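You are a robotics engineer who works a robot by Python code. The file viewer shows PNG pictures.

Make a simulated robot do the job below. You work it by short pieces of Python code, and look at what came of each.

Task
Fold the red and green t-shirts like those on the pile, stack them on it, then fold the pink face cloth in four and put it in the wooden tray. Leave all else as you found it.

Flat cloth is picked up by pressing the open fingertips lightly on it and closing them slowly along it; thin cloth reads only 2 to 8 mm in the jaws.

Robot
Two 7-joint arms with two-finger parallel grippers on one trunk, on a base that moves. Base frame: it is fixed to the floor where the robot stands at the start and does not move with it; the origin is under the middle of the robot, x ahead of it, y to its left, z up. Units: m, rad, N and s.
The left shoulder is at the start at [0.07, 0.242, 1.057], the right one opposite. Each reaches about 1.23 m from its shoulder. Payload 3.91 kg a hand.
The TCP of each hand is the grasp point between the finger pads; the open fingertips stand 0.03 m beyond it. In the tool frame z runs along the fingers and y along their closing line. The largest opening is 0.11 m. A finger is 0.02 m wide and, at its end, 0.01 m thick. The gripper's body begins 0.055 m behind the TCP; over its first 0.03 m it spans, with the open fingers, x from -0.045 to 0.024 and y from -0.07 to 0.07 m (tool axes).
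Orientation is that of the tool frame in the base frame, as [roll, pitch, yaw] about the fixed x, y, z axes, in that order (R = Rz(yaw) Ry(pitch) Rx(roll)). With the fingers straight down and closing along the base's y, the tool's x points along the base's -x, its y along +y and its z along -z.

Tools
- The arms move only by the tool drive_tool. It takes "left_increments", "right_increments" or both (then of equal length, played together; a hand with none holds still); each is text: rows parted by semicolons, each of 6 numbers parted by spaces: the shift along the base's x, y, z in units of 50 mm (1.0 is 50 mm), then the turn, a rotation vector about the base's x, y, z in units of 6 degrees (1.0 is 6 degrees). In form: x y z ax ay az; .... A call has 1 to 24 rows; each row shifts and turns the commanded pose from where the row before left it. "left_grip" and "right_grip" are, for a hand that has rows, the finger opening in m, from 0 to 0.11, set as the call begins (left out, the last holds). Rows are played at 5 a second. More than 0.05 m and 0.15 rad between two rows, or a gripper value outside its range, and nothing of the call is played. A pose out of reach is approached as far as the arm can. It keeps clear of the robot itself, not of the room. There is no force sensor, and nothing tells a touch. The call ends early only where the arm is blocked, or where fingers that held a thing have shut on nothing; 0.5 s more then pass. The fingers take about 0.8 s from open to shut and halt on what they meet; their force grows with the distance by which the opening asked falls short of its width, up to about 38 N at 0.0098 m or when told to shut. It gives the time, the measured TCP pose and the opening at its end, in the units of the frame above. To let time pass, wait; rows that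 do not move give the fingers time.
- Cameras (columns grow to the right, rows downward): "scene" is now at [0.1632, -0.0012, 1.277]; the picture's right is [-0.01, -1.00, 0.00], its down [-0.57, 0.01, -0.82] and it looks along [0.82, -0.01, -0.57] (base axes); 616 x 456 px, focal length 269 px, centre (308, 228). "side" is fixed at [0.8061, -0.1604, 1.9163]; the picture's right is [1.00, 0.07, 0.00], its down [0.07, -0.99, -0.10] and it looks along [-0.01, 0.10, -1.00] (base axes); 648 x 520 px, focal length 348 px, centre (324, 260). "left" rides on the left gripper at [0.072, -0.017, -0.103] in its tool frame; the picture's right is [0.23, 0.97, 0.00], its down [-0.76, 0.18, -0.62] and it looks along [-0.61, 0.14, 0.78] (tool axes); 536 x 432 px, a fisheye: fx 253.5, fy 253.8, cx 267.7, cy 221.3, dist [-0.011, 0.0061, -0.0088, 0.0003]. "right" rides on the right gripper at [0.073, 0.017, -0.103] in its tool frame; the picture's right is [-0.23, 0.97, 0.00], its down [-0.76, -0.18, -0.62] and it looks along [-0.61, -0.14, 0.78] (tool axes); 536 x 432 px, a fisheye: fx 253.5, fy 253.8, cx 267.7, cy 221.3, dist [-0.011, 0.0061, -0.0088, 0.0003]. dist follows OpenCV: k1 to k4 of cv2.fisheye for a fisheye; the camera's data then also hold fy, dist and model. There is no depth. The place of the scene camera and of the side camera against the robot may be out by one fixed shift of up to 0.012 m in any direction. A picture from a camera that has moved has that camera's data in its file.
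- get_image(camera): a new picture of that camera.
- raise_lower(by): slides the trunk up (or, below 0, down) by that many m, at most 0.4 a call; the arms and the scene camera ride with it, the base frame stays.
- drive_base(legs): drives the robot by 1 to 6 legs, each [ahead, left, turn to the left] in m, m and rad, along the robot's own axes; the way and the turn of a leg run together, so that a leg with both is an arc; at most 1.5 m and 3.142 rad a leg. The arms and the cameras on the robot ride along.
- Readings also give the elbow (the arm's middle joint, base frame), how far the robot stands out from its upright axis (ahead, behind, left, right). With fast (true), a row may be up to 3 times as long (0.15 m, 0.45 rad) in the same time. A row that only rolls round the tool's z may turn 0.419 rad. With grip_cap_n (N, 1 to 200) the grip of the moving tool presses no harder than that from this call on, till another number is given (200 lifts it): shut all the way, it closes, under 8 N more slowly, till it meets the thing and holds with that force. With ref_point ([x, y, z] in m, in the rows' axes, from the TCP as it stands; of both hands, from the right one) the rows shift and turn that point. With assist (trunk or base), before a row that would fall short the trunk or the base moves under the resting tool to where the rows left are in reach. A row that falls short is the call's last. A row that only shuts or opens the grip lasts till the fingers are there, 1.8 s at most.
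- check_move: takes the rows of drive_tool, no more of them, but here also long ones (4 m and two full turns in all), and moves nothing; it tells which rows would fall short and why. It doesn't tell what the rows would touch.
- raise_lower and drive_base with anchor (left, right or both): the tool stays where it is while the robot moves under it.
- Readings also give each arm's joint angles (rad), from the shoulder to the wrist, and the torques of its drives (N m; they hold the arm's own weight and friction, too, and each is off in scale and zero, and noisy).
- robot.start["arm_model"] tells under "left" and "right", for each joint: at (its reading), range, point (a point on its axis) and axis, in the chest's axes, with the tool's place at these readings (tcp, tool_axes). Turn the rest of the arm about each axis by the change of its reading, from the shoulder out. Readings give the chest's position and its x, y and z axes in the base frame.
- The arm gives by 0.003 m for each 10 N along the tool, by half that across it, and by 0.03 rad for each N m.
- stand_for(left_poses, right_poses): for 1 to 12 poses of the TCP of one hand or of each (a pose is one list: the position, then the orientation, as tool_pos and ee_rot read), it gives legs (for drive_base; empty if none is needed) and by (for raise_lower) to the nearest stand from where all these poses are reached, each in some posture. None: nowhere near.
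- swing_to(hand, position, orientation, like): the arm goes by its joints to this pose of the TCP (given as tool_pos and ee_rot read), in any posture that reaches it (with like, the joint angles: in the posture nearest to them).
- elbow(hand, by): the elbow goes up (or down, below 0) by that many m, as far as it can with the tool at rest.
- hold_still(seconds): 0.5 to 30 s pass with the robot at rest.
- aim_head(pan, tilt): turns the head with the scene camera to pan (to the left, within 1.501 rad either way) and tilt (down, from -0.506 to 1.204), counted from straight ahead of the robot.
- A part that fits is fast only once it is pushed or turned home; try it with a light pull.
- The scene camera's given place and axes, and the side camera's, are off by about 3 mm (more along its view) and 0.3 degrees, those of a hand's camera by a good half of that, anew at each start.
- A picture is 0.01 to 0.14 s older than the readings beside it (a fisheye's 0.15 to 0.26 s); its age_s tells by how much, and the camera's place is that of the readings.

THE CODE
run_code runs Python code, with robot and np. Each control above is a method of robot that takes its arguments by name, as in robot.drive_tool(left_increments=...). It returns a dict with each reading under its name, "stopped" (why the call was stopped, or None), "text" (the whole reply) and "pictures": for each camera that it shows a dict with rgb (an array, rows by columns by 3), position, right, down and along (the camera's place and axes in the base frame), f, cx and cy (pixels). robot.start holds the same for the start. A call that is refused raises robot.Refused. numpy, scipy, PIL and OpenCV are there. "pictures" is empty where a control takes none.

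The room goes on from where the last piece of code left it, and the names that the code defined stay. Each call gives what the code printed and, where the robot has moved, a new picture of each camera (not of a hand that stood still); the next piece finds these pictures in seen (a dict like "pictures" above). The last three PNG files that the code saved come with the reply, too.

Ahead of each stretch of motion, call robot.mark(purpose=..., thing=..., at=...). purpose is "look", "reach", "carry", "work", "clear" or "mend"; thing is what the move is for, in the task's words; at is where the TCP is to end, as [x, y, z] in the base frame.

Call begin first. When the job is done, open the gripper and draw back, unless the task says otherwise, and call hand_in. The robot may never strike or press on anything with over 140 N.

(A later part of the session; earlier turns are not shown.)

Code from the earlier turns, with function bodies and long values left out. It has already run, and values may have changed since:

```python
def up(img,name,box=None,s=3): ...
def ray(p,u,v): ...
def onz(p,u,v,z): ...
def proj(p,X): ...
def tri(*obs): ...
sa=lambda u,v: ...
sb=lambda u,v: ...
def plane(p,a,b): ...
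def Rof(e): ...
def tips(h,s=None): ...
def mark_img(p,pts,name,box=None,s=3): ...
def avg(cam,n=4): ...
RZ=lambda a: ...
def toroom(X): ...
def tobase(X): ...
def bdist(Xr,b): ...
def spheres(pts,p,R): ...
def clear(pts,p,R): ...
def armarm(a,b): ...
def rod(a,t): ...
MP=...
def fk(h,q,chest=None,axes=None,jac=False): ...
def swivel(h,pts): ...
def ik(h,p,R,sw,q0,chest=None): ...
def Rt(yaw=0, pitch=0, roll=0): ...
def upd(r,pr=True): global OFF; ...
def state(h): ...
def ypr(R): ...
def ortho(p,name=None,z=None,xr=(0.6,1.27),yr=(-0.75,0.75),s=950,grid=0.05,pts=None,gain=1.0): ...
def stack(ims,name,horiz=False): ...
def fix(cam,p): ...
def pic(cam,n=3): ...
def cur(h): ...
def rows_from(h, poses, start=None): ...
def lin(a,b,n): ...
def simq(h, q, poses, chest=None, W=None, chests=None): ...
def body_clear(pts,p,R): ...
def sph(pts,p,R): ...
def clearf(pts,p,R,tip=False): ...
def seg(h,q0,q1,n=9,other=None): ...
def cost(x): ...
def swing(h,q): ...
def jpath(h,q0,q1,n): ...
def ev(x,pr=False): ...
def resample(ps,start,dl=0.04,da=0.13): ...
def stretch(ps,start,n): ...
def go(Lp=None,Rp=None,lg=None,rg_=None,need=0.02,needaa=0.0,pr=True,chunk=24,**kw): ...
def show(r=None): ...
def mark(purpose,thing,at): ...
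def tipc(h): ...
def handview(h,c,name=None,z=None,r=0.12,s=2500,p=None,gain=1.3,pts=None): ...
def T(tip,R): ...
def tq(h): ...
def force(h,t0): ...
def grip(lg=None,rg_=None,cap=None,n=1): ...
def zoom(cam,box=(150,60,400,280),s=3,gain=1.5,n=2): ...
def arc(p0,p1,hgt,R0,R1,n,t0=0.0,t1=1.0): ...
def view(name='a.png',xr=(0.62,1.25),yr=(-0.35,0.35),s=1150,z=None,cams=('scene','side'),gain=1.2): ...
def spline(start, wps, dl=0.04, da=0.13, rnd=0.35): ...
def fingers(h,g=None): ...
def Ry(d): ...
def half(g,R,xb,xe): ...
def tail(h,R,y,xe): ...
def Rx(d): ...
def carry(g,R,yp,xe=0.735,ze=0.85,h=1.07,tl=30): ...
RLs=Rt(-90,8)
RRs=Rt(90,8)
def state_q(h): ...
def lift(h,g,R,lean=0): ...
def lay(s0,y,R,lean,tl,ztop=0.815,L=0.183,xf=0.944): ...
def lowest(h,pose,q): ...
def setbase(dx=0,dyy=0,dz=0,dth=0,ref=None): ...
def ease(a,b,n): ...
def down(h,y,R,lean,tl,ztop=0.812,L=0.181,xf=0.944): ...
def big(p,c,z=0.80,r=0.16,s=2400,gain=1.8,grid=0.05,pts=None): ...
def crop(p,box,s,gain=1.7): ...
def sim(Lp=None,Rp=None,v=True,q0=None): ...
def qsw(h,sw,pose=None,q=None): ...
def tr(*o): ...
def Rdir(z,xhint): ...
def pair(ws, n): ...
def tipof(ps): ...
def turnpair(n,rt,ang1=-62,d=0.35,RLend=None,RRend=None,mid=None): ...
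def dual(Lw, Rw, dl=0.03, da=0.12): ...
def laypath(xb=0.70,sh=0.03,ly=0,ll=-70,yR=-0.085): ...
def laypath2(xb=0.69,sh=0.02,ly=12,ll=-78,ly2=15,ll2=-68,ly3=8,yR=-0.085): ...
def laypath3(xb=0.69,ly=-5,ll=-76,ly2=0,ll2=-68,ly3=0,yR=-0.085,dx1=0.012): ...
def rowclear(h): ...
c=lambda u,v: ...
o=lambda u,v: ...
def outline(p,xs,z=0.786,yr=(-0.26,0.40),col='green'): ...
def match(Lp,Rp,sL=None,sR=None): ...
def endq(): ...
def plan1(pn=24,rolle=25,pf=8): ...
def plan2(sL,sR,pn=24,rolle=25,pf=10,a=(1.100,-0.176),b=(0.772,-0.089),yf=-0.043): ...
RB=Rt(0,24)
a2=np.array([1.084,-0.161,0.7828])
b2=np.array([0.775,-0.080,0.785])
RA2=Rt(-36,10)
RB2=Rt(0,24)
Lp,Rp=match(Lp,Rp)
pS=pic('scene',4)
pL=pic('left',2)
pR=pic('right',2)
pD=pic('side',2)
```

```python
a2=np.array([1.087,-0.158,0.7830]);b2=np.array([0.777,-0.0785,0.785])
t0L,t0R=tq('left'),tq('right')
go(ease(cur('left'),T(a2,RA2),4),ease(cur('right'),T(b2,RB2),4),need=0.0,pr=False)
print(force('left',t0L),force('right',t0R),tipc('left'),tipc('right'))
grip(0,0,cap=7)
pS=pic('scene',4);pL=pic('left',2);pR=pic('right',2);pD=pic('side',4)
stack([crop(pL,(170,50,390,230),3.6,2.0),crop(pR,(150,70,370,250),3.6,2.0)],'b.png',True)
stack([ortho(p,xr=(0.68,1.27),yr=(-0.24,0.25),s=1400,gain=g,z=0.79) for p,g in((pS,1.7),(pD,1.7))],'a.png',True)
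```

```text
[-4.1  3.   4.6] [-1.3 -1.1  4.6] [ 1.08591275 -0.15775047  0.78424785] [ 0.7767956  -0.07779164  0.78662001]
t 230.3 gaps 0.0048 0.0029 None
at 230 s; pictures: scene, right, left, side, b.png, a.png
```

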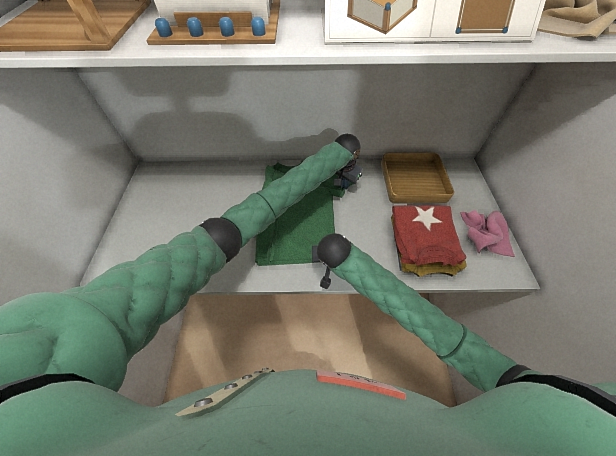

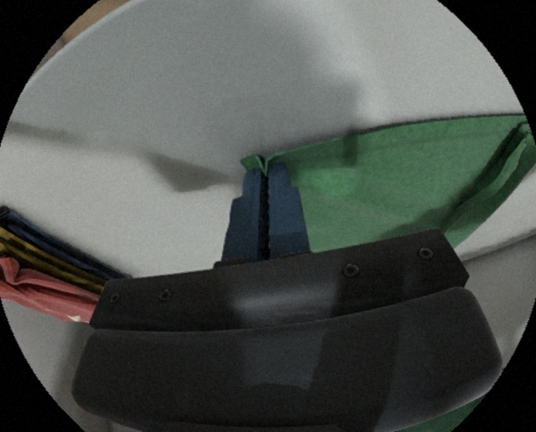

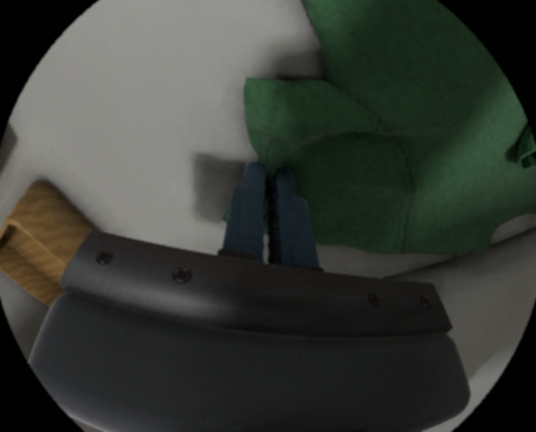

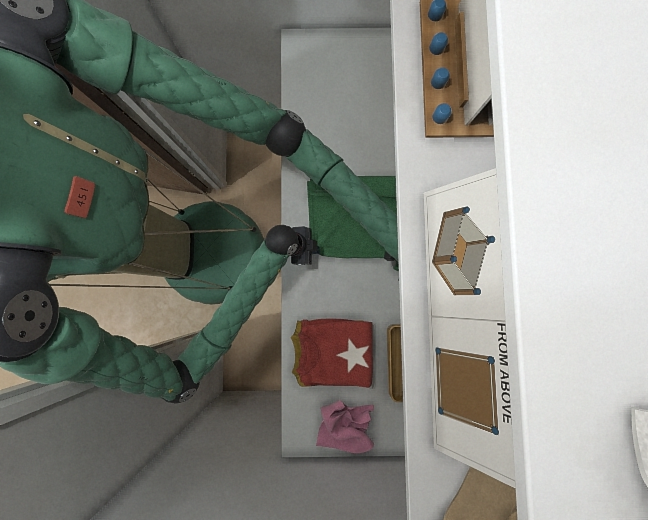

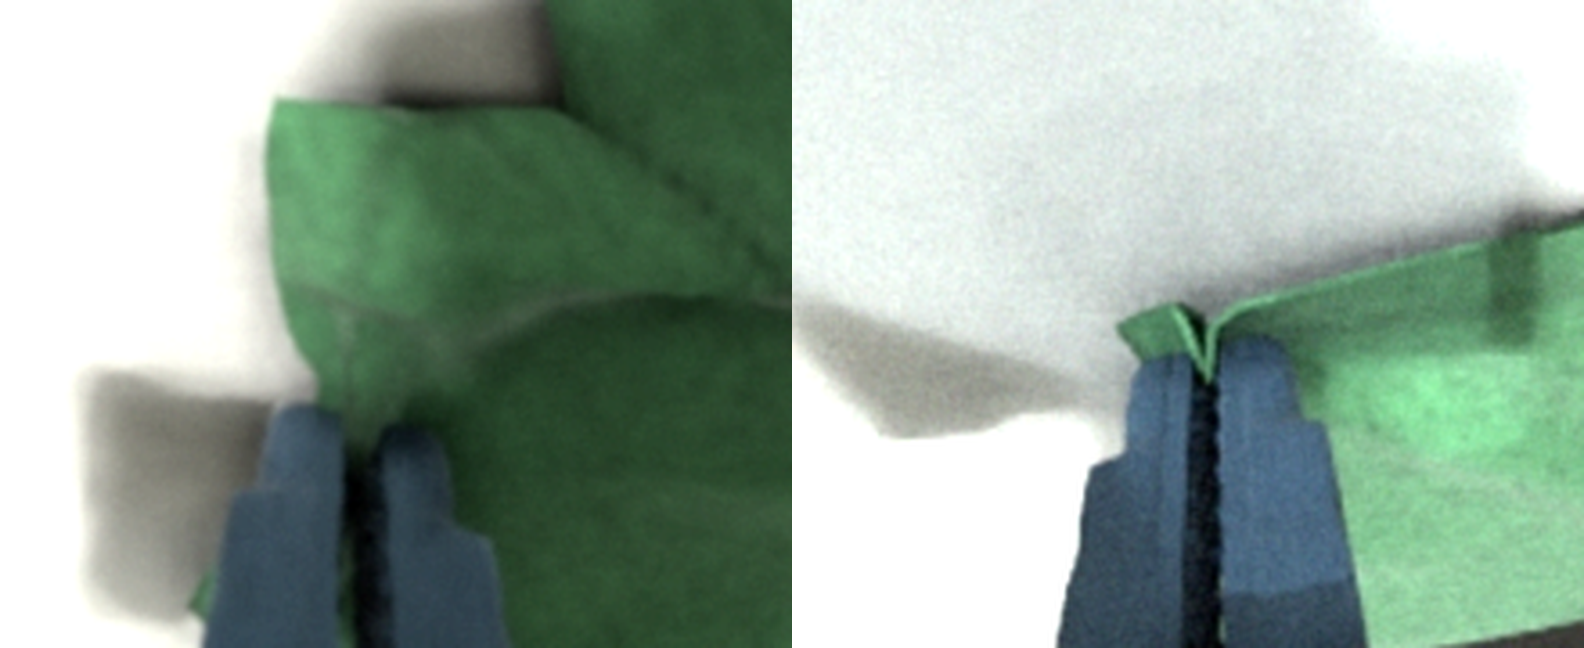

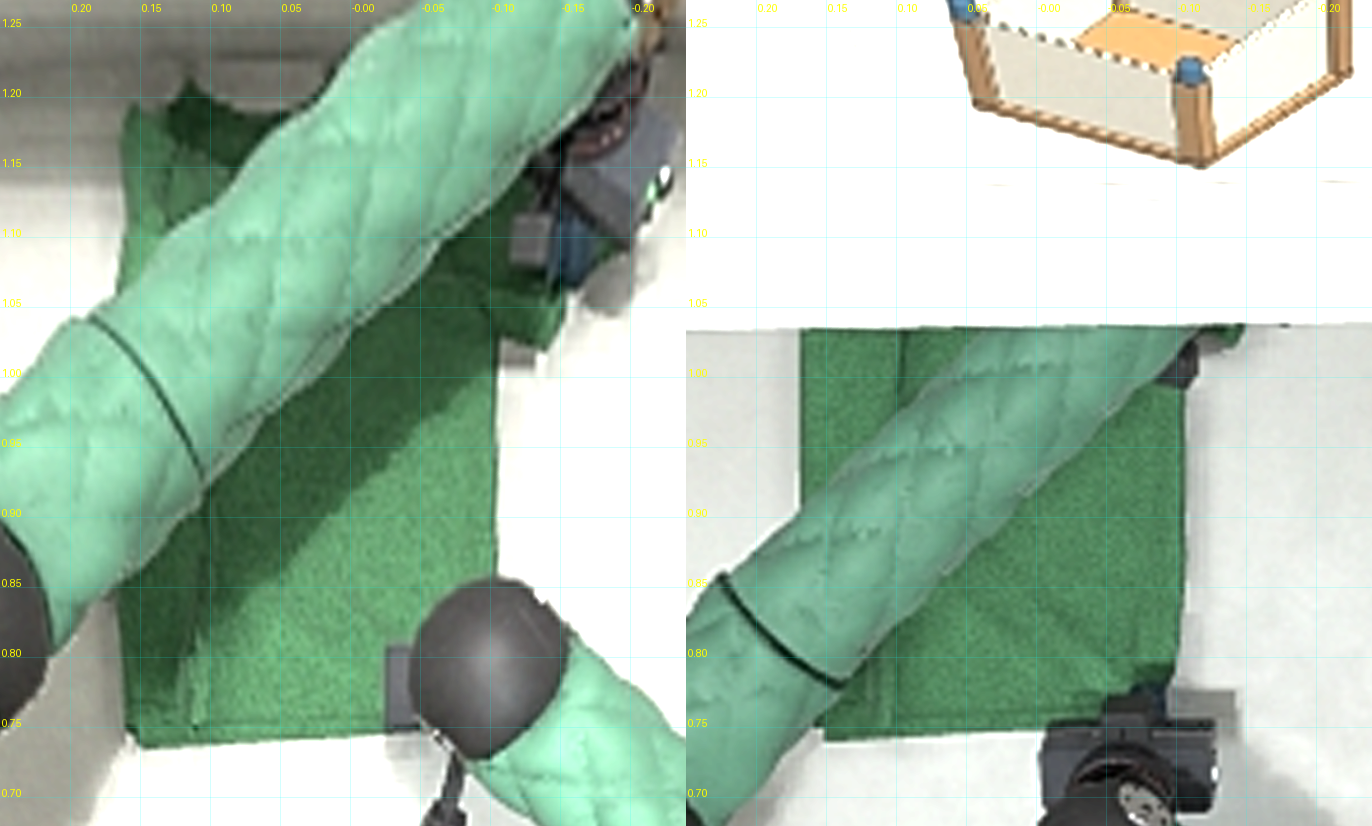

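```python
ae=np.array([a2[0],0.081,0.815]);be=np.array([b2[0],-0.008,0.802])
RAe=Rx(-38)@Rt(28,8);RBe=Rx(-18)@Rt(0,27)
L2=arc(a2,ae,0.078,RA2,RAe,17);R2=arc(b2,be,0.024,RB2,RBe,17)
sim(L2,R2)
mark('work','green t-shirt',L2[-1][0])
go(L2,R2,need=0.0,grip_cap_n=25)
pS=pic('scene',4);pL=pic('left',2);pR=pic('right',2);pD=pic('side',2)
stack([ortho(p,xr=(0.68,1.27),yr=(-0.12,0.25),s=1300,gain=g,z=0.79) for p,g in((pS,1.6),(pD,1.6),(pL,2.0))],'a.png',True)
stack([crop(pR,(190,90,330,210),6,2.0),crop(pL,(100,0,360,260),2.7,2.2)],'b.png',True)
```

```text
left n 17 clear (0.061, 'table', 'hand', 16) body 0.09 err 0.000 lim q2 0.42 q [ 0.5   0.2  -0.34  1.35  0.87 -1.46  0.84] elb [0.57 0.33 0.94] sw -68
right n 17 clear (0.034, 'rjamb', 'up', 0) body 0.08 err 0.000 lim q6 0.14 q [ 0.27  0.3  -1.02  1.99 -0.18 -1.86  0.88] elb [ 0.45 -0.38  0.89] sw -61
armarm (0.105, 'fa', 'hand', 0)
t 234.9 base [0.2217, 0.0103, 0.064] chest 1.3914
left [1.0837 0.098  0.8392] ypr [ 28. -10. -34.] gap 0.0035 elb [0.57 0.33 0.94] sw -68 (0.06, 'table', 'hand') q [ 0.5   0.21 -0.35  1.35  0.87 -1.44  0.84] tq [31.1, 4.4, 4.41, 16.43]
right [7.628e-01 8.000e-04 8.261e-01] ypr [  9.  25. -20.] gap 0.0024 elb [ 0.44 -0.38  0.89] sw -61 (0.066, 'table', 'hand') q [ 0.26  0.3  -1.03  1.99 -0.18 -1.85  0.88] tq [23.27, -4.56, 4.82, 13.4]
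armarm (0.142, 'fa', 'fa')
at 235 s; pictures: scene, right, left, side, a.png, b.png
```

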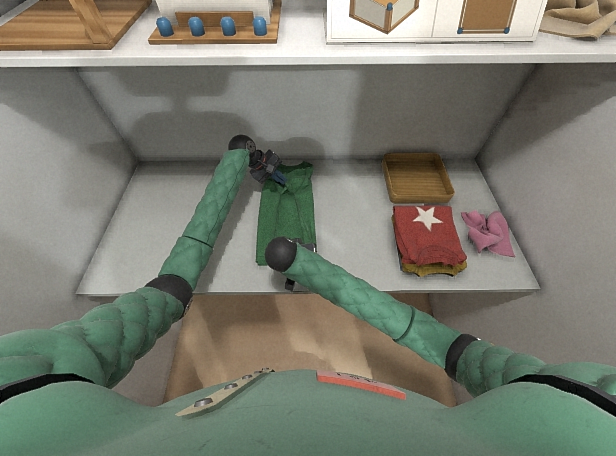

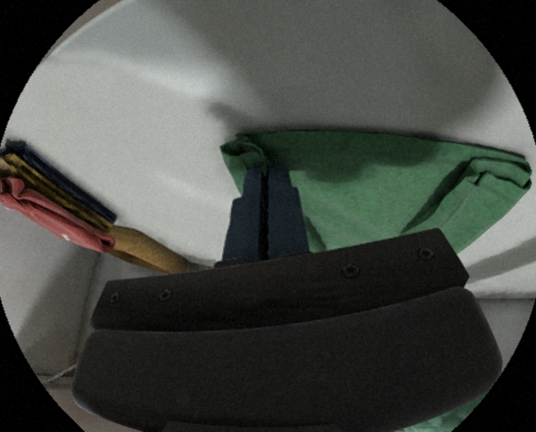

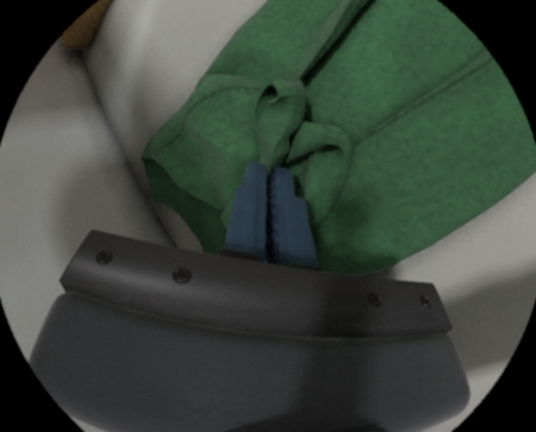

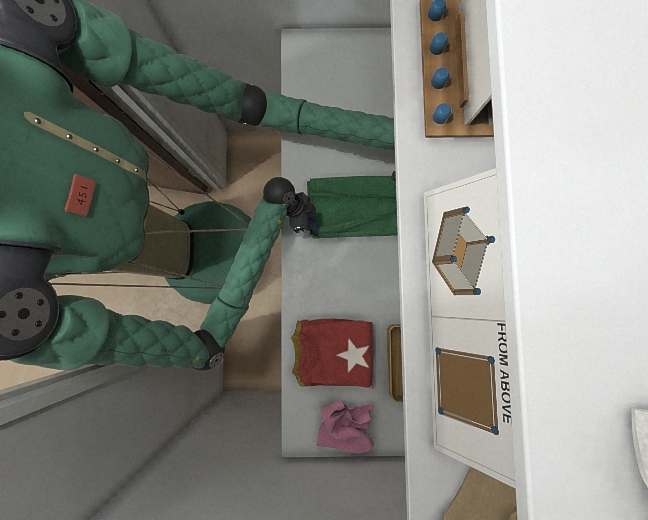

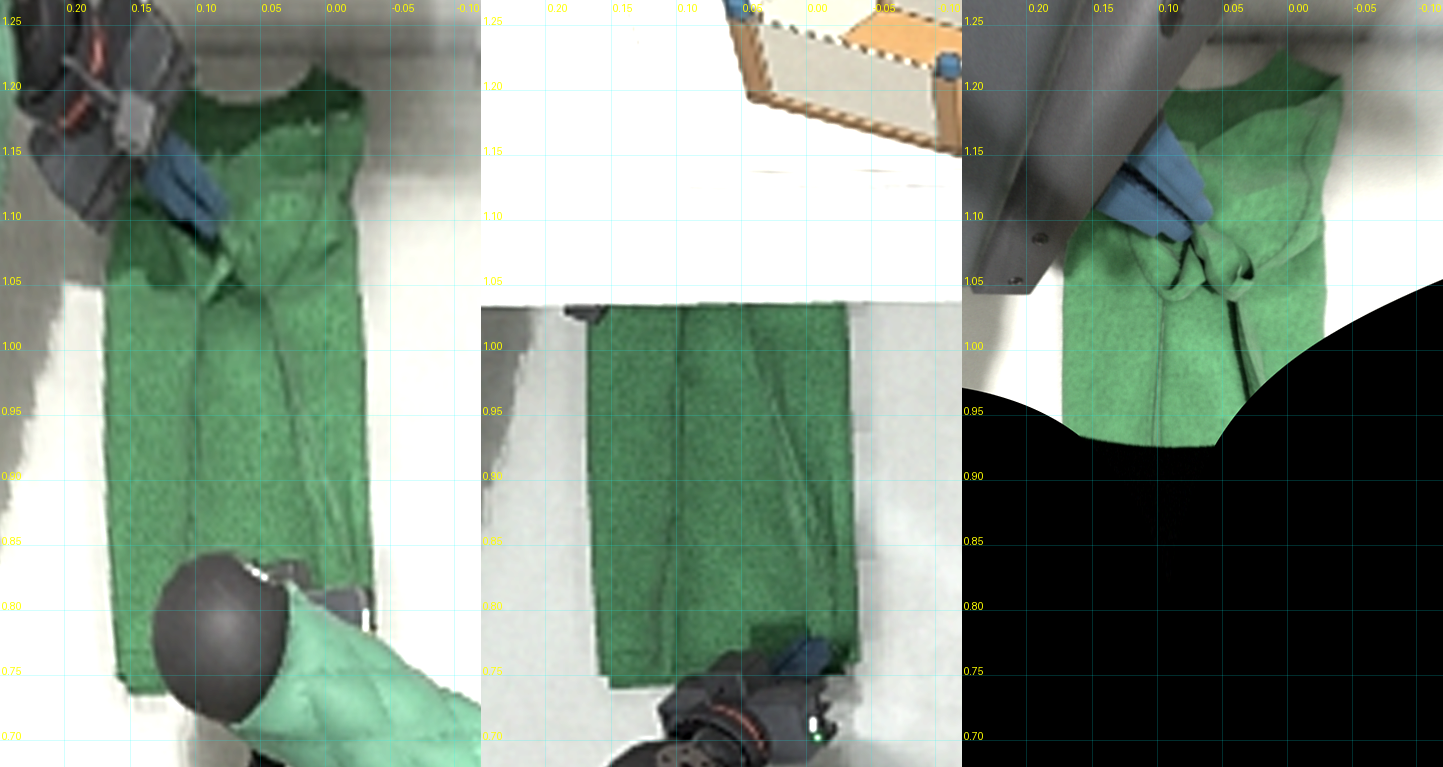

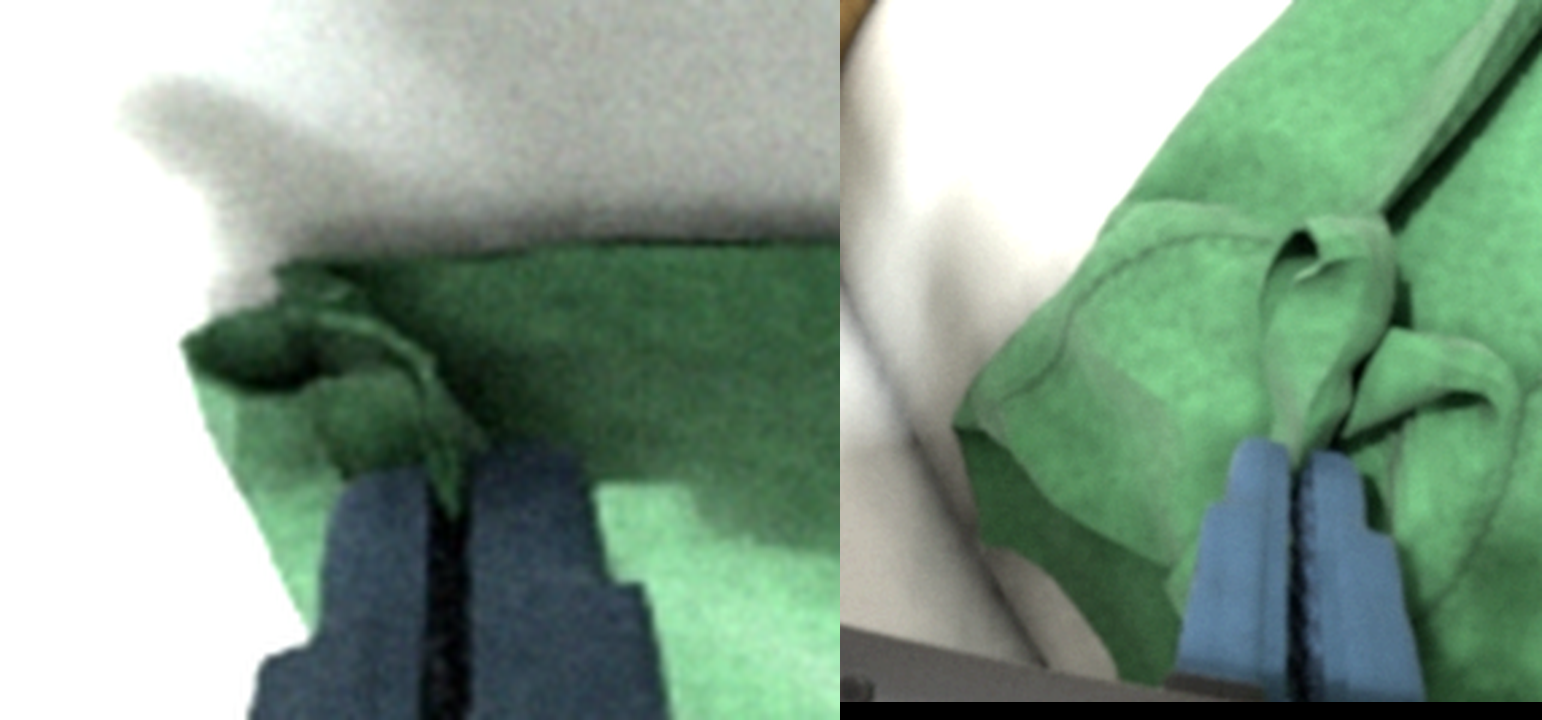

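```python
mark('clear','green t-shirt',[1.09,0.16,0.87])
grip(0.026,0.026)
Lp=spline(cur('left'),[T([1.08,0.092,0.811],Rx(-12)@Rt(22,8)),T([1.08,0.135,0.808],Rx(0)@Rt(15,8)),T([1.085,0.17,0.85],Rt(-10,8)),T([1.10,0.17,0.88],Rt(-45,8))],dl=0.018)
Rp=spline(cur('right'),[T([0.777,0.012,0.802],Rx(-4)@Rt(0,24)),T([0.778,0.05,0.80],Rt(0,20)),T([0.778,0.062,0.825],Rt(0,14))],dl=0.012)
Lp,Rp=match(Lp,Rp);sim(Lp,Rp)
go(Lp,Rp)
pS=pic('scene',4);pL=pic('left',2);pR=pic('right',2);pD=pic('side',2)
stack([ortho(p,xr=(0.68,1.27),yr=(-0.12,0.25),s=1300,gain=g,z=0.79) for p,g in((pS,1.6),(pD,1.6),(pL,2.0))],'a.png',True)
stack([crop(pR,(100,40,440,240),2.6,2.0),crop(pL,(100,0,400,260),2.7,2.2)],'b.png',True)
```

```text
t 235.5 gaps 0.0255 0.0255 None
left n 14 clear (0.07, 'table', 'hand', 0) body 0.10 err 0.000 lim q6 0.37 q [ 0.76  0.46 -0.79  1.42  0.84 -1.6  -0.18] elb [0.65 0.45 1.05] sw -40
right n 14 clear (0.071, 'table', 'hand', 0) body 0.06 err 0.000 lim q6 0.17 q [ 0.25  0.18 -0.86  1.98  0.13 -1.84  0.9 ] elb [ 0.44 -0.32  0.88] sw -69
armarm (0.131, 'fa', 'hand', 3)
t 239.1 base [0.2217, 0.0103, 0.064] chest 1.3912
left [1.0974 0.1732 0.9097] ypr [-45.   8.  -0.] gap 0.0255 elb [0.65 0.45 1.05] sw -40 (0.074, 'back', 'hand') q [ 0.76  0.46 -0.79  1.44  0.83 -1.59 -0.17] tq [35.3, 11.0, 13.01, 12.71]
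right [0.7706 0.0627 0.854 ] ypr [ 0. 14. -0.] gap 0.0255 elb [ 0.44 -0.32  0.88] sw -68 (0.079, 'rjamb', 'sh') q [ 0.25  0.19 -0.87  1.98  0.11 -1.83  0.9 ] tq [23.51, -8.14, 2.97, 13.92]
armarm (0.19, 'fa', 'hand')
at 239 s; pictures: scene, right, left, side, a.png, b.png
```

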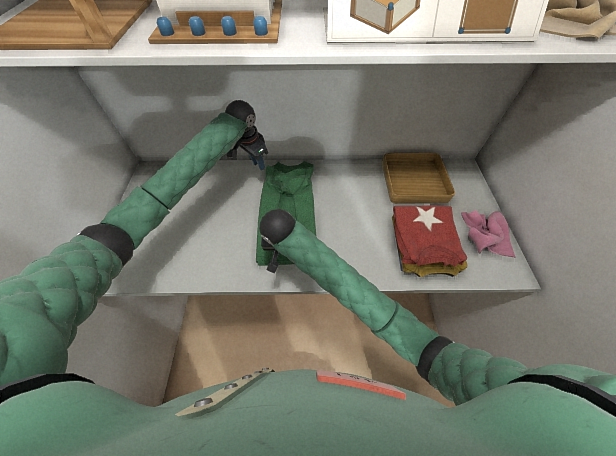

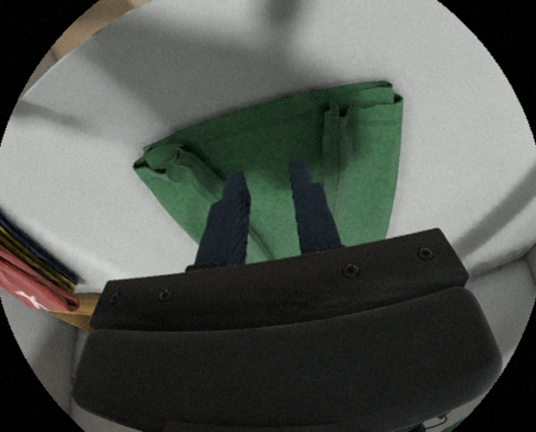

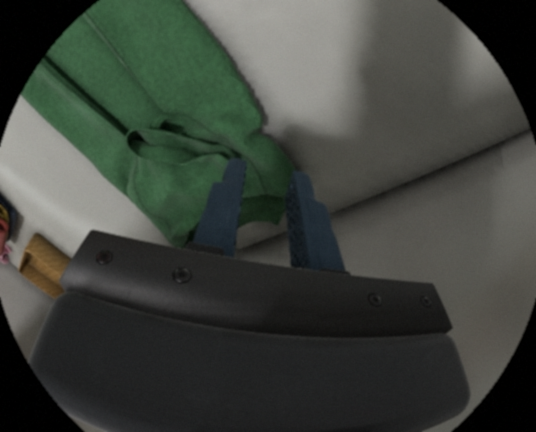

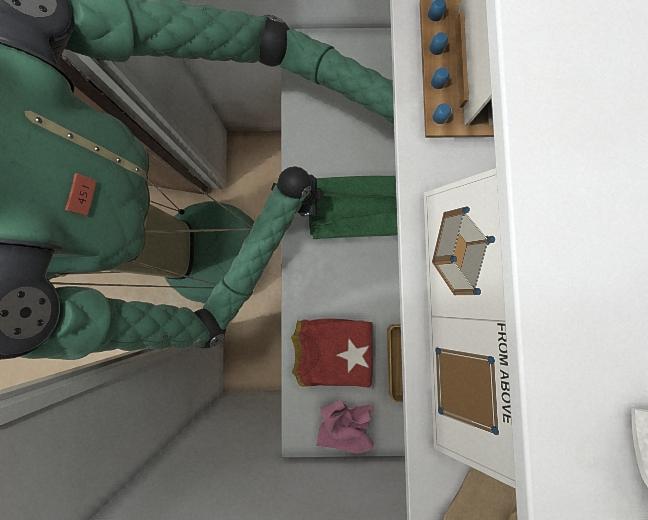

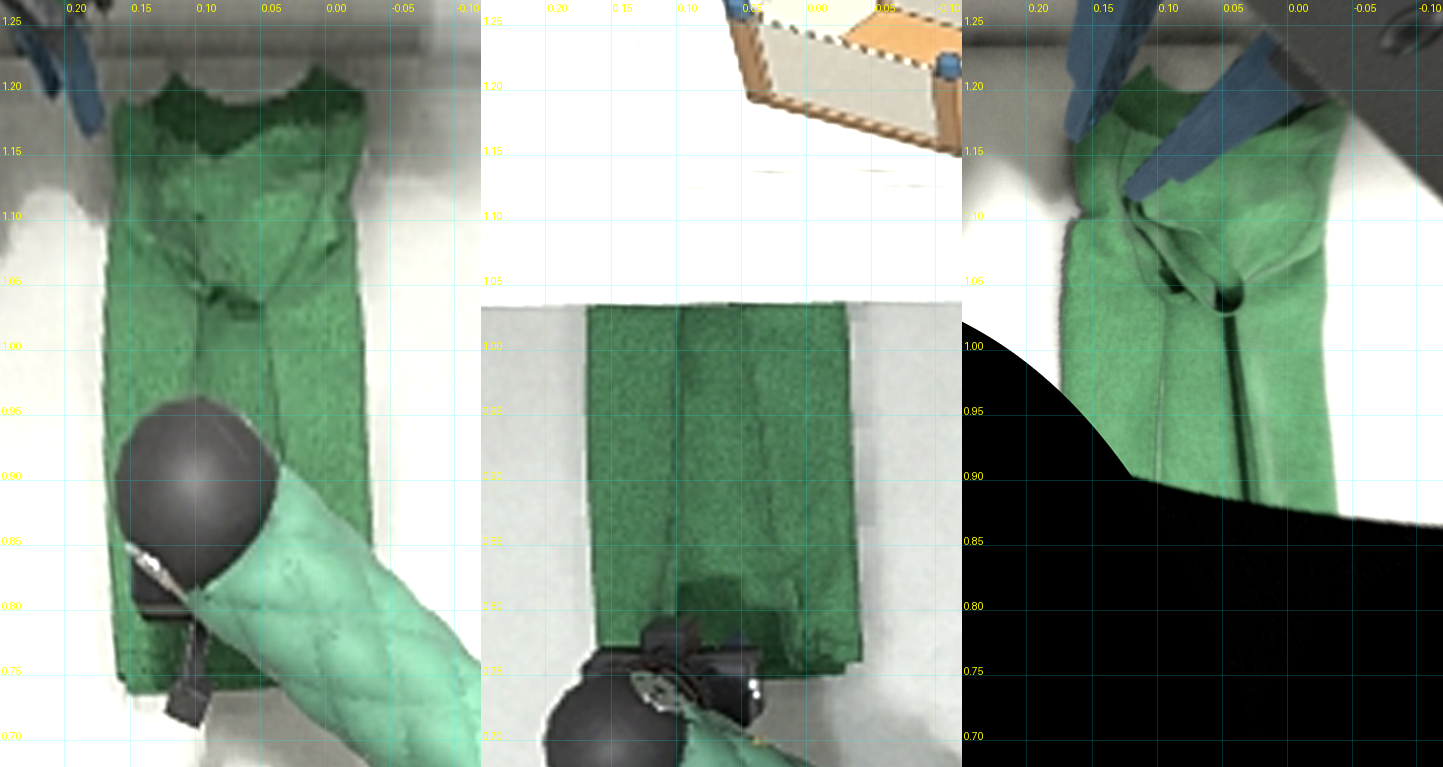

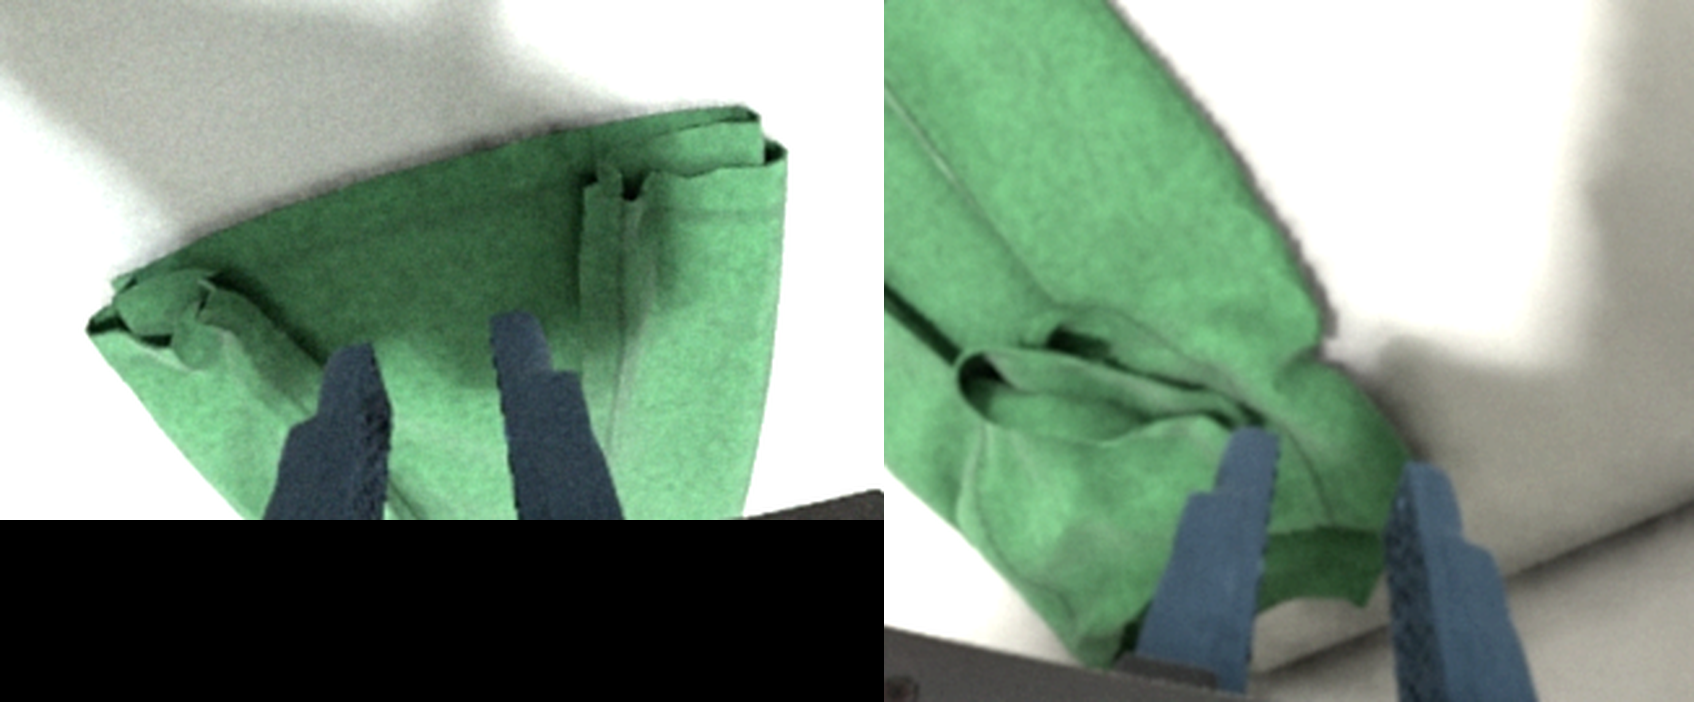

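```python
R0=Rt(0,12)
mark('work','green t-shirt',[0.73,0.064,0.816])
t0R=tq('right')
Rp=[T([0.779,0.061,0.822],R0),T([0.780,0.061,0.815],R0)]+ease(T([0.780,0.061,0.815],R0),T([0.782,0.061,0.7865],R0),4)
go(None,Rp,rg_=0.105,need=0.0,pr=False)
print(force('right',t0R),tipc('right'))
Rp=ease(cur('right'),T([0.728,0.066,0.7865],Rt(1.5,12)),7)
go(None,Rp,need=0.0)
pS=pic('scene',4);pL=pic('left',2);pR=pic('right',2);pD=pic('side',2)
stack([ortho(p,xr=(0.65,1.24),yr=(-0.12,0.25),s=1300,gain=g,z=0.79) for p,g in((pS,1.6),(pD,1.6),(pL,2.0))],'a.png',True)
```

```text
[-0.   0.   0.1] [0.78225869 0.06058601 0.78723429]
t 242.6 base [0.2217, 0.0103, 0.064] chest 1.3918
left [1.0972 0.1734 0.9095] ypr [-45.   8.   0.] gap 0.0255 elb [0.65 0.45 1.05] sw -40 (0.075, 'back', 'hand') q [ 0.76  0.46 -0.79  1.43  0.83 -1.59 -0.17] tq [35.33, 10.18, 12.27, 12.74]
right [0.7212 0.0661 0.816 ] ypr [ 2. 12.  0.] gap 0.1049 elb [ 0.4  -0.34  0.87] sw -70 (0.078, 'rjamb', 'sh') q [ 0.17  0.21 -0.91  1.99  0.1  -1.78  0.92] tq [18.18, -7.36, 0.93, 12.38]
armarm (0.22, 'fa', 'fa')
at 243 s; pictures: scene, right, side, a.png
```

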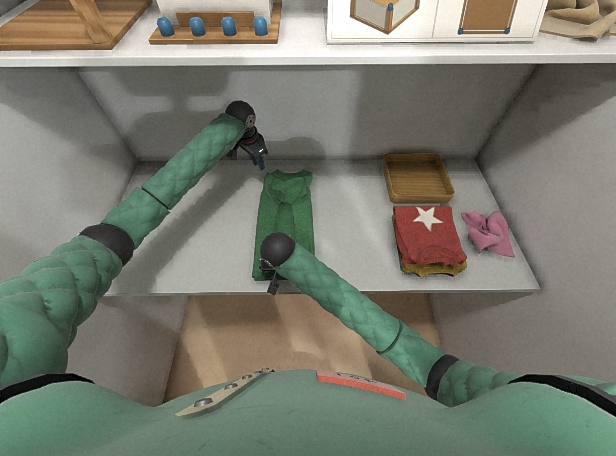

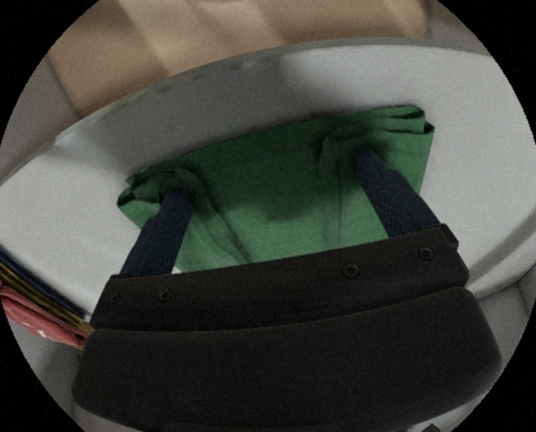

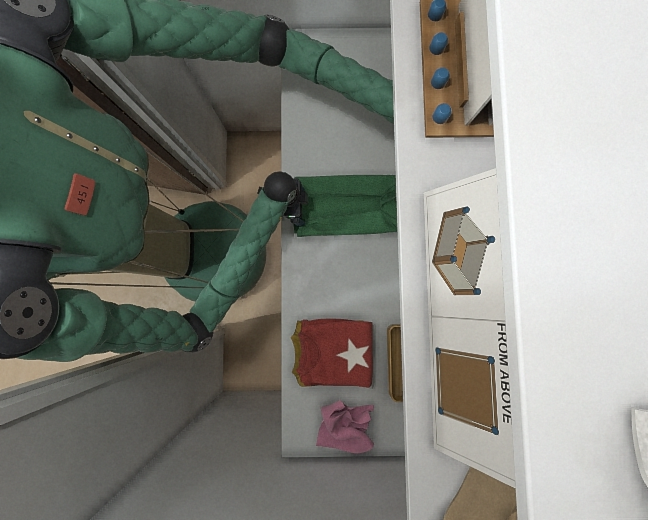

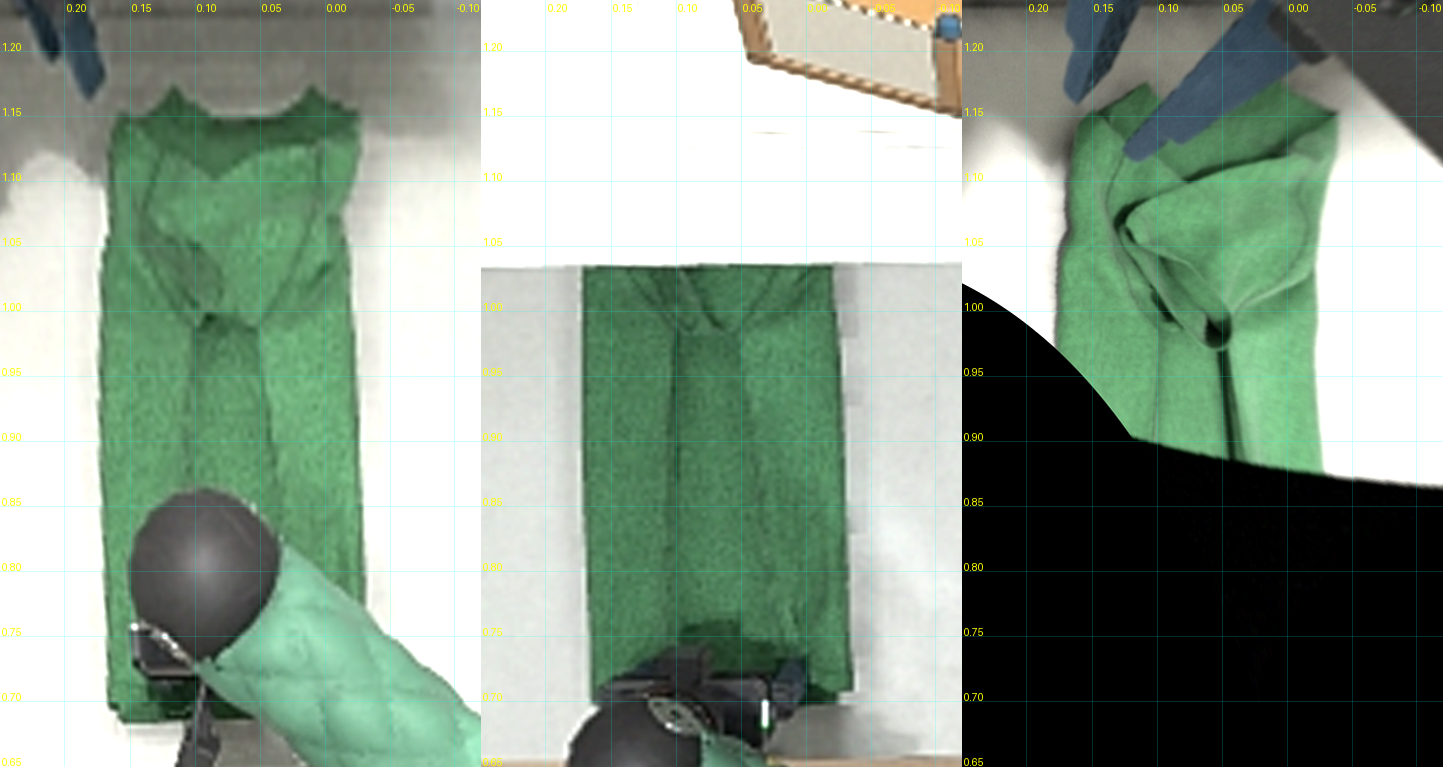

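```python
aL=np.array([1.131,0.145,0.7835]);aR=np.array([1.132,-0.007,0.7835])
Lp=spline(cur('left'),[T(aL+[-0.005,0.005,0.07],Rt(-80,8)),T(aL+[0,0,0.045],RLs)],dl=0.02,da=0.1)
Rp=spline(cur('right'),[T([0.73,0.066,0.84],Rt(3,12)),T([0.95,-0.03,0.89],Rt(50,10)),T(aR+[-0.02,-0.01,0.075],Rt(85,8)),T(aR+[0,0,0.045],RRs)],dl=0.035)
Lp,Rp=match(Lp,Rp);sim(Lp,Rp);q0=endq()
def halfarc(aL,aR,xe=0.757,tl=38,ze=0.816,h=0.11,n=20):
    Lp=arc(aL,[xe,aL[1]-0.004,ze],h,RLs,Ry(tl)@RLs,n);Rp=arc(aR,[xe+0.004,aR[1]-0.006,ze],h,RRs,Ry(tl)@RRs,n);return Lp,Rp
print(Ry(38)@RLs@[0,0,1])
sim(*halfarc(aL,aR),q0=q0)
print(rowclear('left'),rowclear('right'))
```

```text
left n 14 clear (0.027, 'back', 'hand', 13) body 0.19 err 0.000 lim q6 0.41 q [ 0.86  0.4  -0.93  1.19  0.98 -1.51 -1.01] elb [0.69 0.42 1.08] sw -35
right n 14 clear (0.026, 'back', 'hand', 13) body 0.04 err 0.000 lim q6 0.14 q [ 0.88  0.19 -0.94  1.08  0.88 -1.51 -0.92] elb [ 0.72 -0.32  1.07] sw -41
armarm (0.093, 'hand', 'hand', 13)
[ 0.6096699  -0.1391731  -0.78034189]
left n 20 clear (0.022, 'ljamb', 'up', 19) body 0.14 err 0.000 lim q4 0.22 q [ 0.23  0.84 -1.03  2.25  0.04 -1.2  -0.36] elb [0.39 0.62 1.02] sw -29
right n 20 clear (0.029, 'back', 'hand', 0) body 0.11 err 0.000 lim q4 0.32 q [ 0.37  0.59 -1.21  2.15 -0.04 -1.38 -0.3 ] elb [ 0.47 -0.52  0.96] sw -42
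armarm (0.093, 'hand', 'hand', 0)
[0.03, 0.038, 0.051, 0.07, 0.089, 0.088, 0.084, 0.081, 0.077, 0.072, 0.065, 0.059, 0.053, 0.047, 0.041, 0.037, 0.032, 0.027, 0.024, 0.022] [0.029, 0.037, 0.05, 0.068, 0.078, 0.078, 0.078, 0.078, 0.078, 0.078, 0.078, 0.078, 0.075, 0.072, 0.069, 0.065, 0.061, 0.058, 0.056, 0.055]
at 243 s; pictures: none, as the robot has not moved
```

```python
for sw in(-50,-58):
    sim(Lp,Rp,q0={'left':qsw('left',sw)},v=False);q0=endq();sim(*halfarc(aL,aR),q0=q0)
```

```text
qsw left -50 err 0.000 elb [0.63 0.42 1.02]
left n 20 clear (0.008, 'ljamb', 'up', 19) body 0.13 err 0.000 lim q4 0.22 q [ 0.08  0.77 -0.86  2.25  0.04 -1.2  -0.5 ] elb [0.35 0.59 0.99] sw -37
right n 20 clear (0.029, 'back', 'hand', 0) body 0.11 err 0.000 lim q4 0.32 q [ 0.37  0.59 -1.21  2.15 -0.04 -1.38 -0.3 ] elb [ 0.47 -0.52  0.96] sw -42
armarm (0.093, 'hand', 'hand', 0)
  qsw left -58 err 0.000 elb [0.62 0.38 0.99]
left n 20 clear (-0.009, 'ljamb', 'up', 19) body 0.12 err 0.000 lim q4 0.22 q [-0.03  0.69 -0.72  2.25  0.04 -1.21 -0.63] elb [0.31 0.56 0.96] sw -44
right n 20 clear (0.029, 'back', 'hand', 0) body 0.11 err 0.000 lim q4 0.32 q [ 0.37  0.59 -1.21  2.15 -0.04 -1.38 -0.3 ] elb [ 0.47 -0.52  0.96] sw -42
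armarm (0.093, 'hand', 'hand', 0)
at 243 s; pictures: none, as the robot has not moved
```

```python
def halfarc(aL,aR,xe=0.757,tl=38,ze=0.816,h=0.11,n=20,pl=8,prr=8):
    Lp=arc(aL,[xe,aL[1]-0.004,ze],h,RLs,Ry(tl)@Rt(-90,pl),n);Rp=arc(aR,[xe+0.004,aR[1]-0.006,ze],h,RRs,Ry(tl)@Rt(90,prr),n);return Lp,Rp
sim(Lp,Rp,v=False);q0=endq()
for tl,pl,prr in((32,8,8),(34,0,12),(34,-4,14)):
    print(tl,pl,prr);sim(*halfarc(aL,aR,tl=tl,pl=pl,prr=prr),q0=q0);print(rowclear('left')[-3:],rowclear('right')[-3:])
print(MP['left'][5])
```

```text
32 8 8
left n 20 clear (0.027, 'ljamb', 'up', 19) body 0.15 err 0.000 lim q4 0.23 q [ 0.27  0.84 -1.02  2.24  0.18 -1.25 -0.4 ] elb [0.41 0.62 1.03] sw -28
right n 20 clear (0.029, 'back', 'hand', 0) body 0.13 err 0.000 lim q4 0.33 q [ 0.39  0.58 -1.18  2.15  0.1  -1.42 -0.33] elb [ 0.48 -0.52  0.96] sw -41
armarm (0.093, 'hand', 'hand', 0)
[0.033, 0.029, 0.027] [0.061, 0.059, 0.057]
34 0 12
left n 20 clear (0.03, 'back', 'hand', 0) body 0.14 err 0.000 lim q4 0.23 q [ 0.33  0.8  -1.12  2.24  0.07 -1.41 -0.32] elb [0.43 0.6  1.02] sw -29
right n 20 clear (0.029, 'back', 'hand', 0) body 0.12 err 0.000 lim q4 0.32 q [ 0.34  0.6  -1.15  2.16  0.08 -1.32 -0.36] elb [ 0.46 -0.53  0.96] sw -42
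armarm (0.087, 'hand', 'hand', 16)
[0.042, 0.039, 0.037] [0.056, 0.053, 0.052]
34 -4 14
left n 20 clear (0.03, 'back', 'hand', 0) body 0.14 err 0.000 lim q4 0.24 q [ 0.37  0.78 -1.17  2.23  0.05 -1.5  -0.29] elb [0.45 0.59 1.02] sw -30
right n 20 clear (0.029, 'back', 'hand', 0) body 0.12 err 0.000 lim q4 0.31 q [ 0.33  0.61 -1.13  2.16  0.09 -1.27 -0.38] elb [ 0.45 -0.53  0.96] sw -42
armarm (0.083, 'hand', 'hand', 18)
[0.047, 0.045, 0.044] [0.053, 0.051, 0.049]
[[-1.15192  2.96706]
 [-0.40143  2.56563]
 [-2.56563  2.56563]
 [ 0.03491  2.51327]
 [-2.86234  2.86234]
 [-2.00713  2.00713]
 [-3.00197  3.00197]]
at 243 s; pictures: none, as the robot has not moved
```

```python
mark('reach','green t-shirt',T(aR,RRs)[0])
go(None,Rp[:0]+Rp,need=0.02,pr=False) if False else None
# the right fingers close to pinch width only once they are off the cloth
go(Lp[:2],Rp[:2],lg=0.032,need=0.0,pr=False)
go(Lp[2:],Rp[2:],rg_=0.032)
pS=pic('scene',4);pL=pic('left',2);pR=pic('right',2);pD=pic('side',2)
stack([handview('left',[1.12,0.12],p=pL,z=0.793,r=0.09,s=3600,gain=2.2,pts=fingers('left')),handview('right',[1.12,0.02],p=pR,z=0.793,r=0.09,s=3600,gain=2.2,pts=fingers('right'))],'a.png',True)
stack([ortho(p,xr=(0.65,1.24),yr=(-0.12,0.25),s=1300,gain=g,z=0.79) for p,g in((pS,1.6),(pD,1.6))],'b.png',True)
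```

```text
t 246.5 base [0.2217, 0.0103, 0.064] chest 1.3919
left [1.1305 0.1495 0.8591] ypr [-90.   8.  -0.] gap 0.0326 elb [0.68 0.42 1.07] sw -35 (0.027, 'back', 'hand') q [ 0.85  0.41 -0.92  1.21  0.97 -1.5  -1.  ] tq [37.77, 7.41, 12.43, 11.74]
right [ 1.1313 -0.0113  0.8583] ypr [90.  8.  0.] gap 0.0317 elb [ 0.71 -0.33  1.06] sw -41 (0.027, 'back', 'hand') q [ 0.87  0.2  -0.94  1.12  0.87 -1.51 -0.9 ] tq [51.14, -4.79, 9.59, 10.81]
armarm (0.093, 'hand', 'hand')
at 247 s; pictures: scene, right, left, side, a.png, b.png
```

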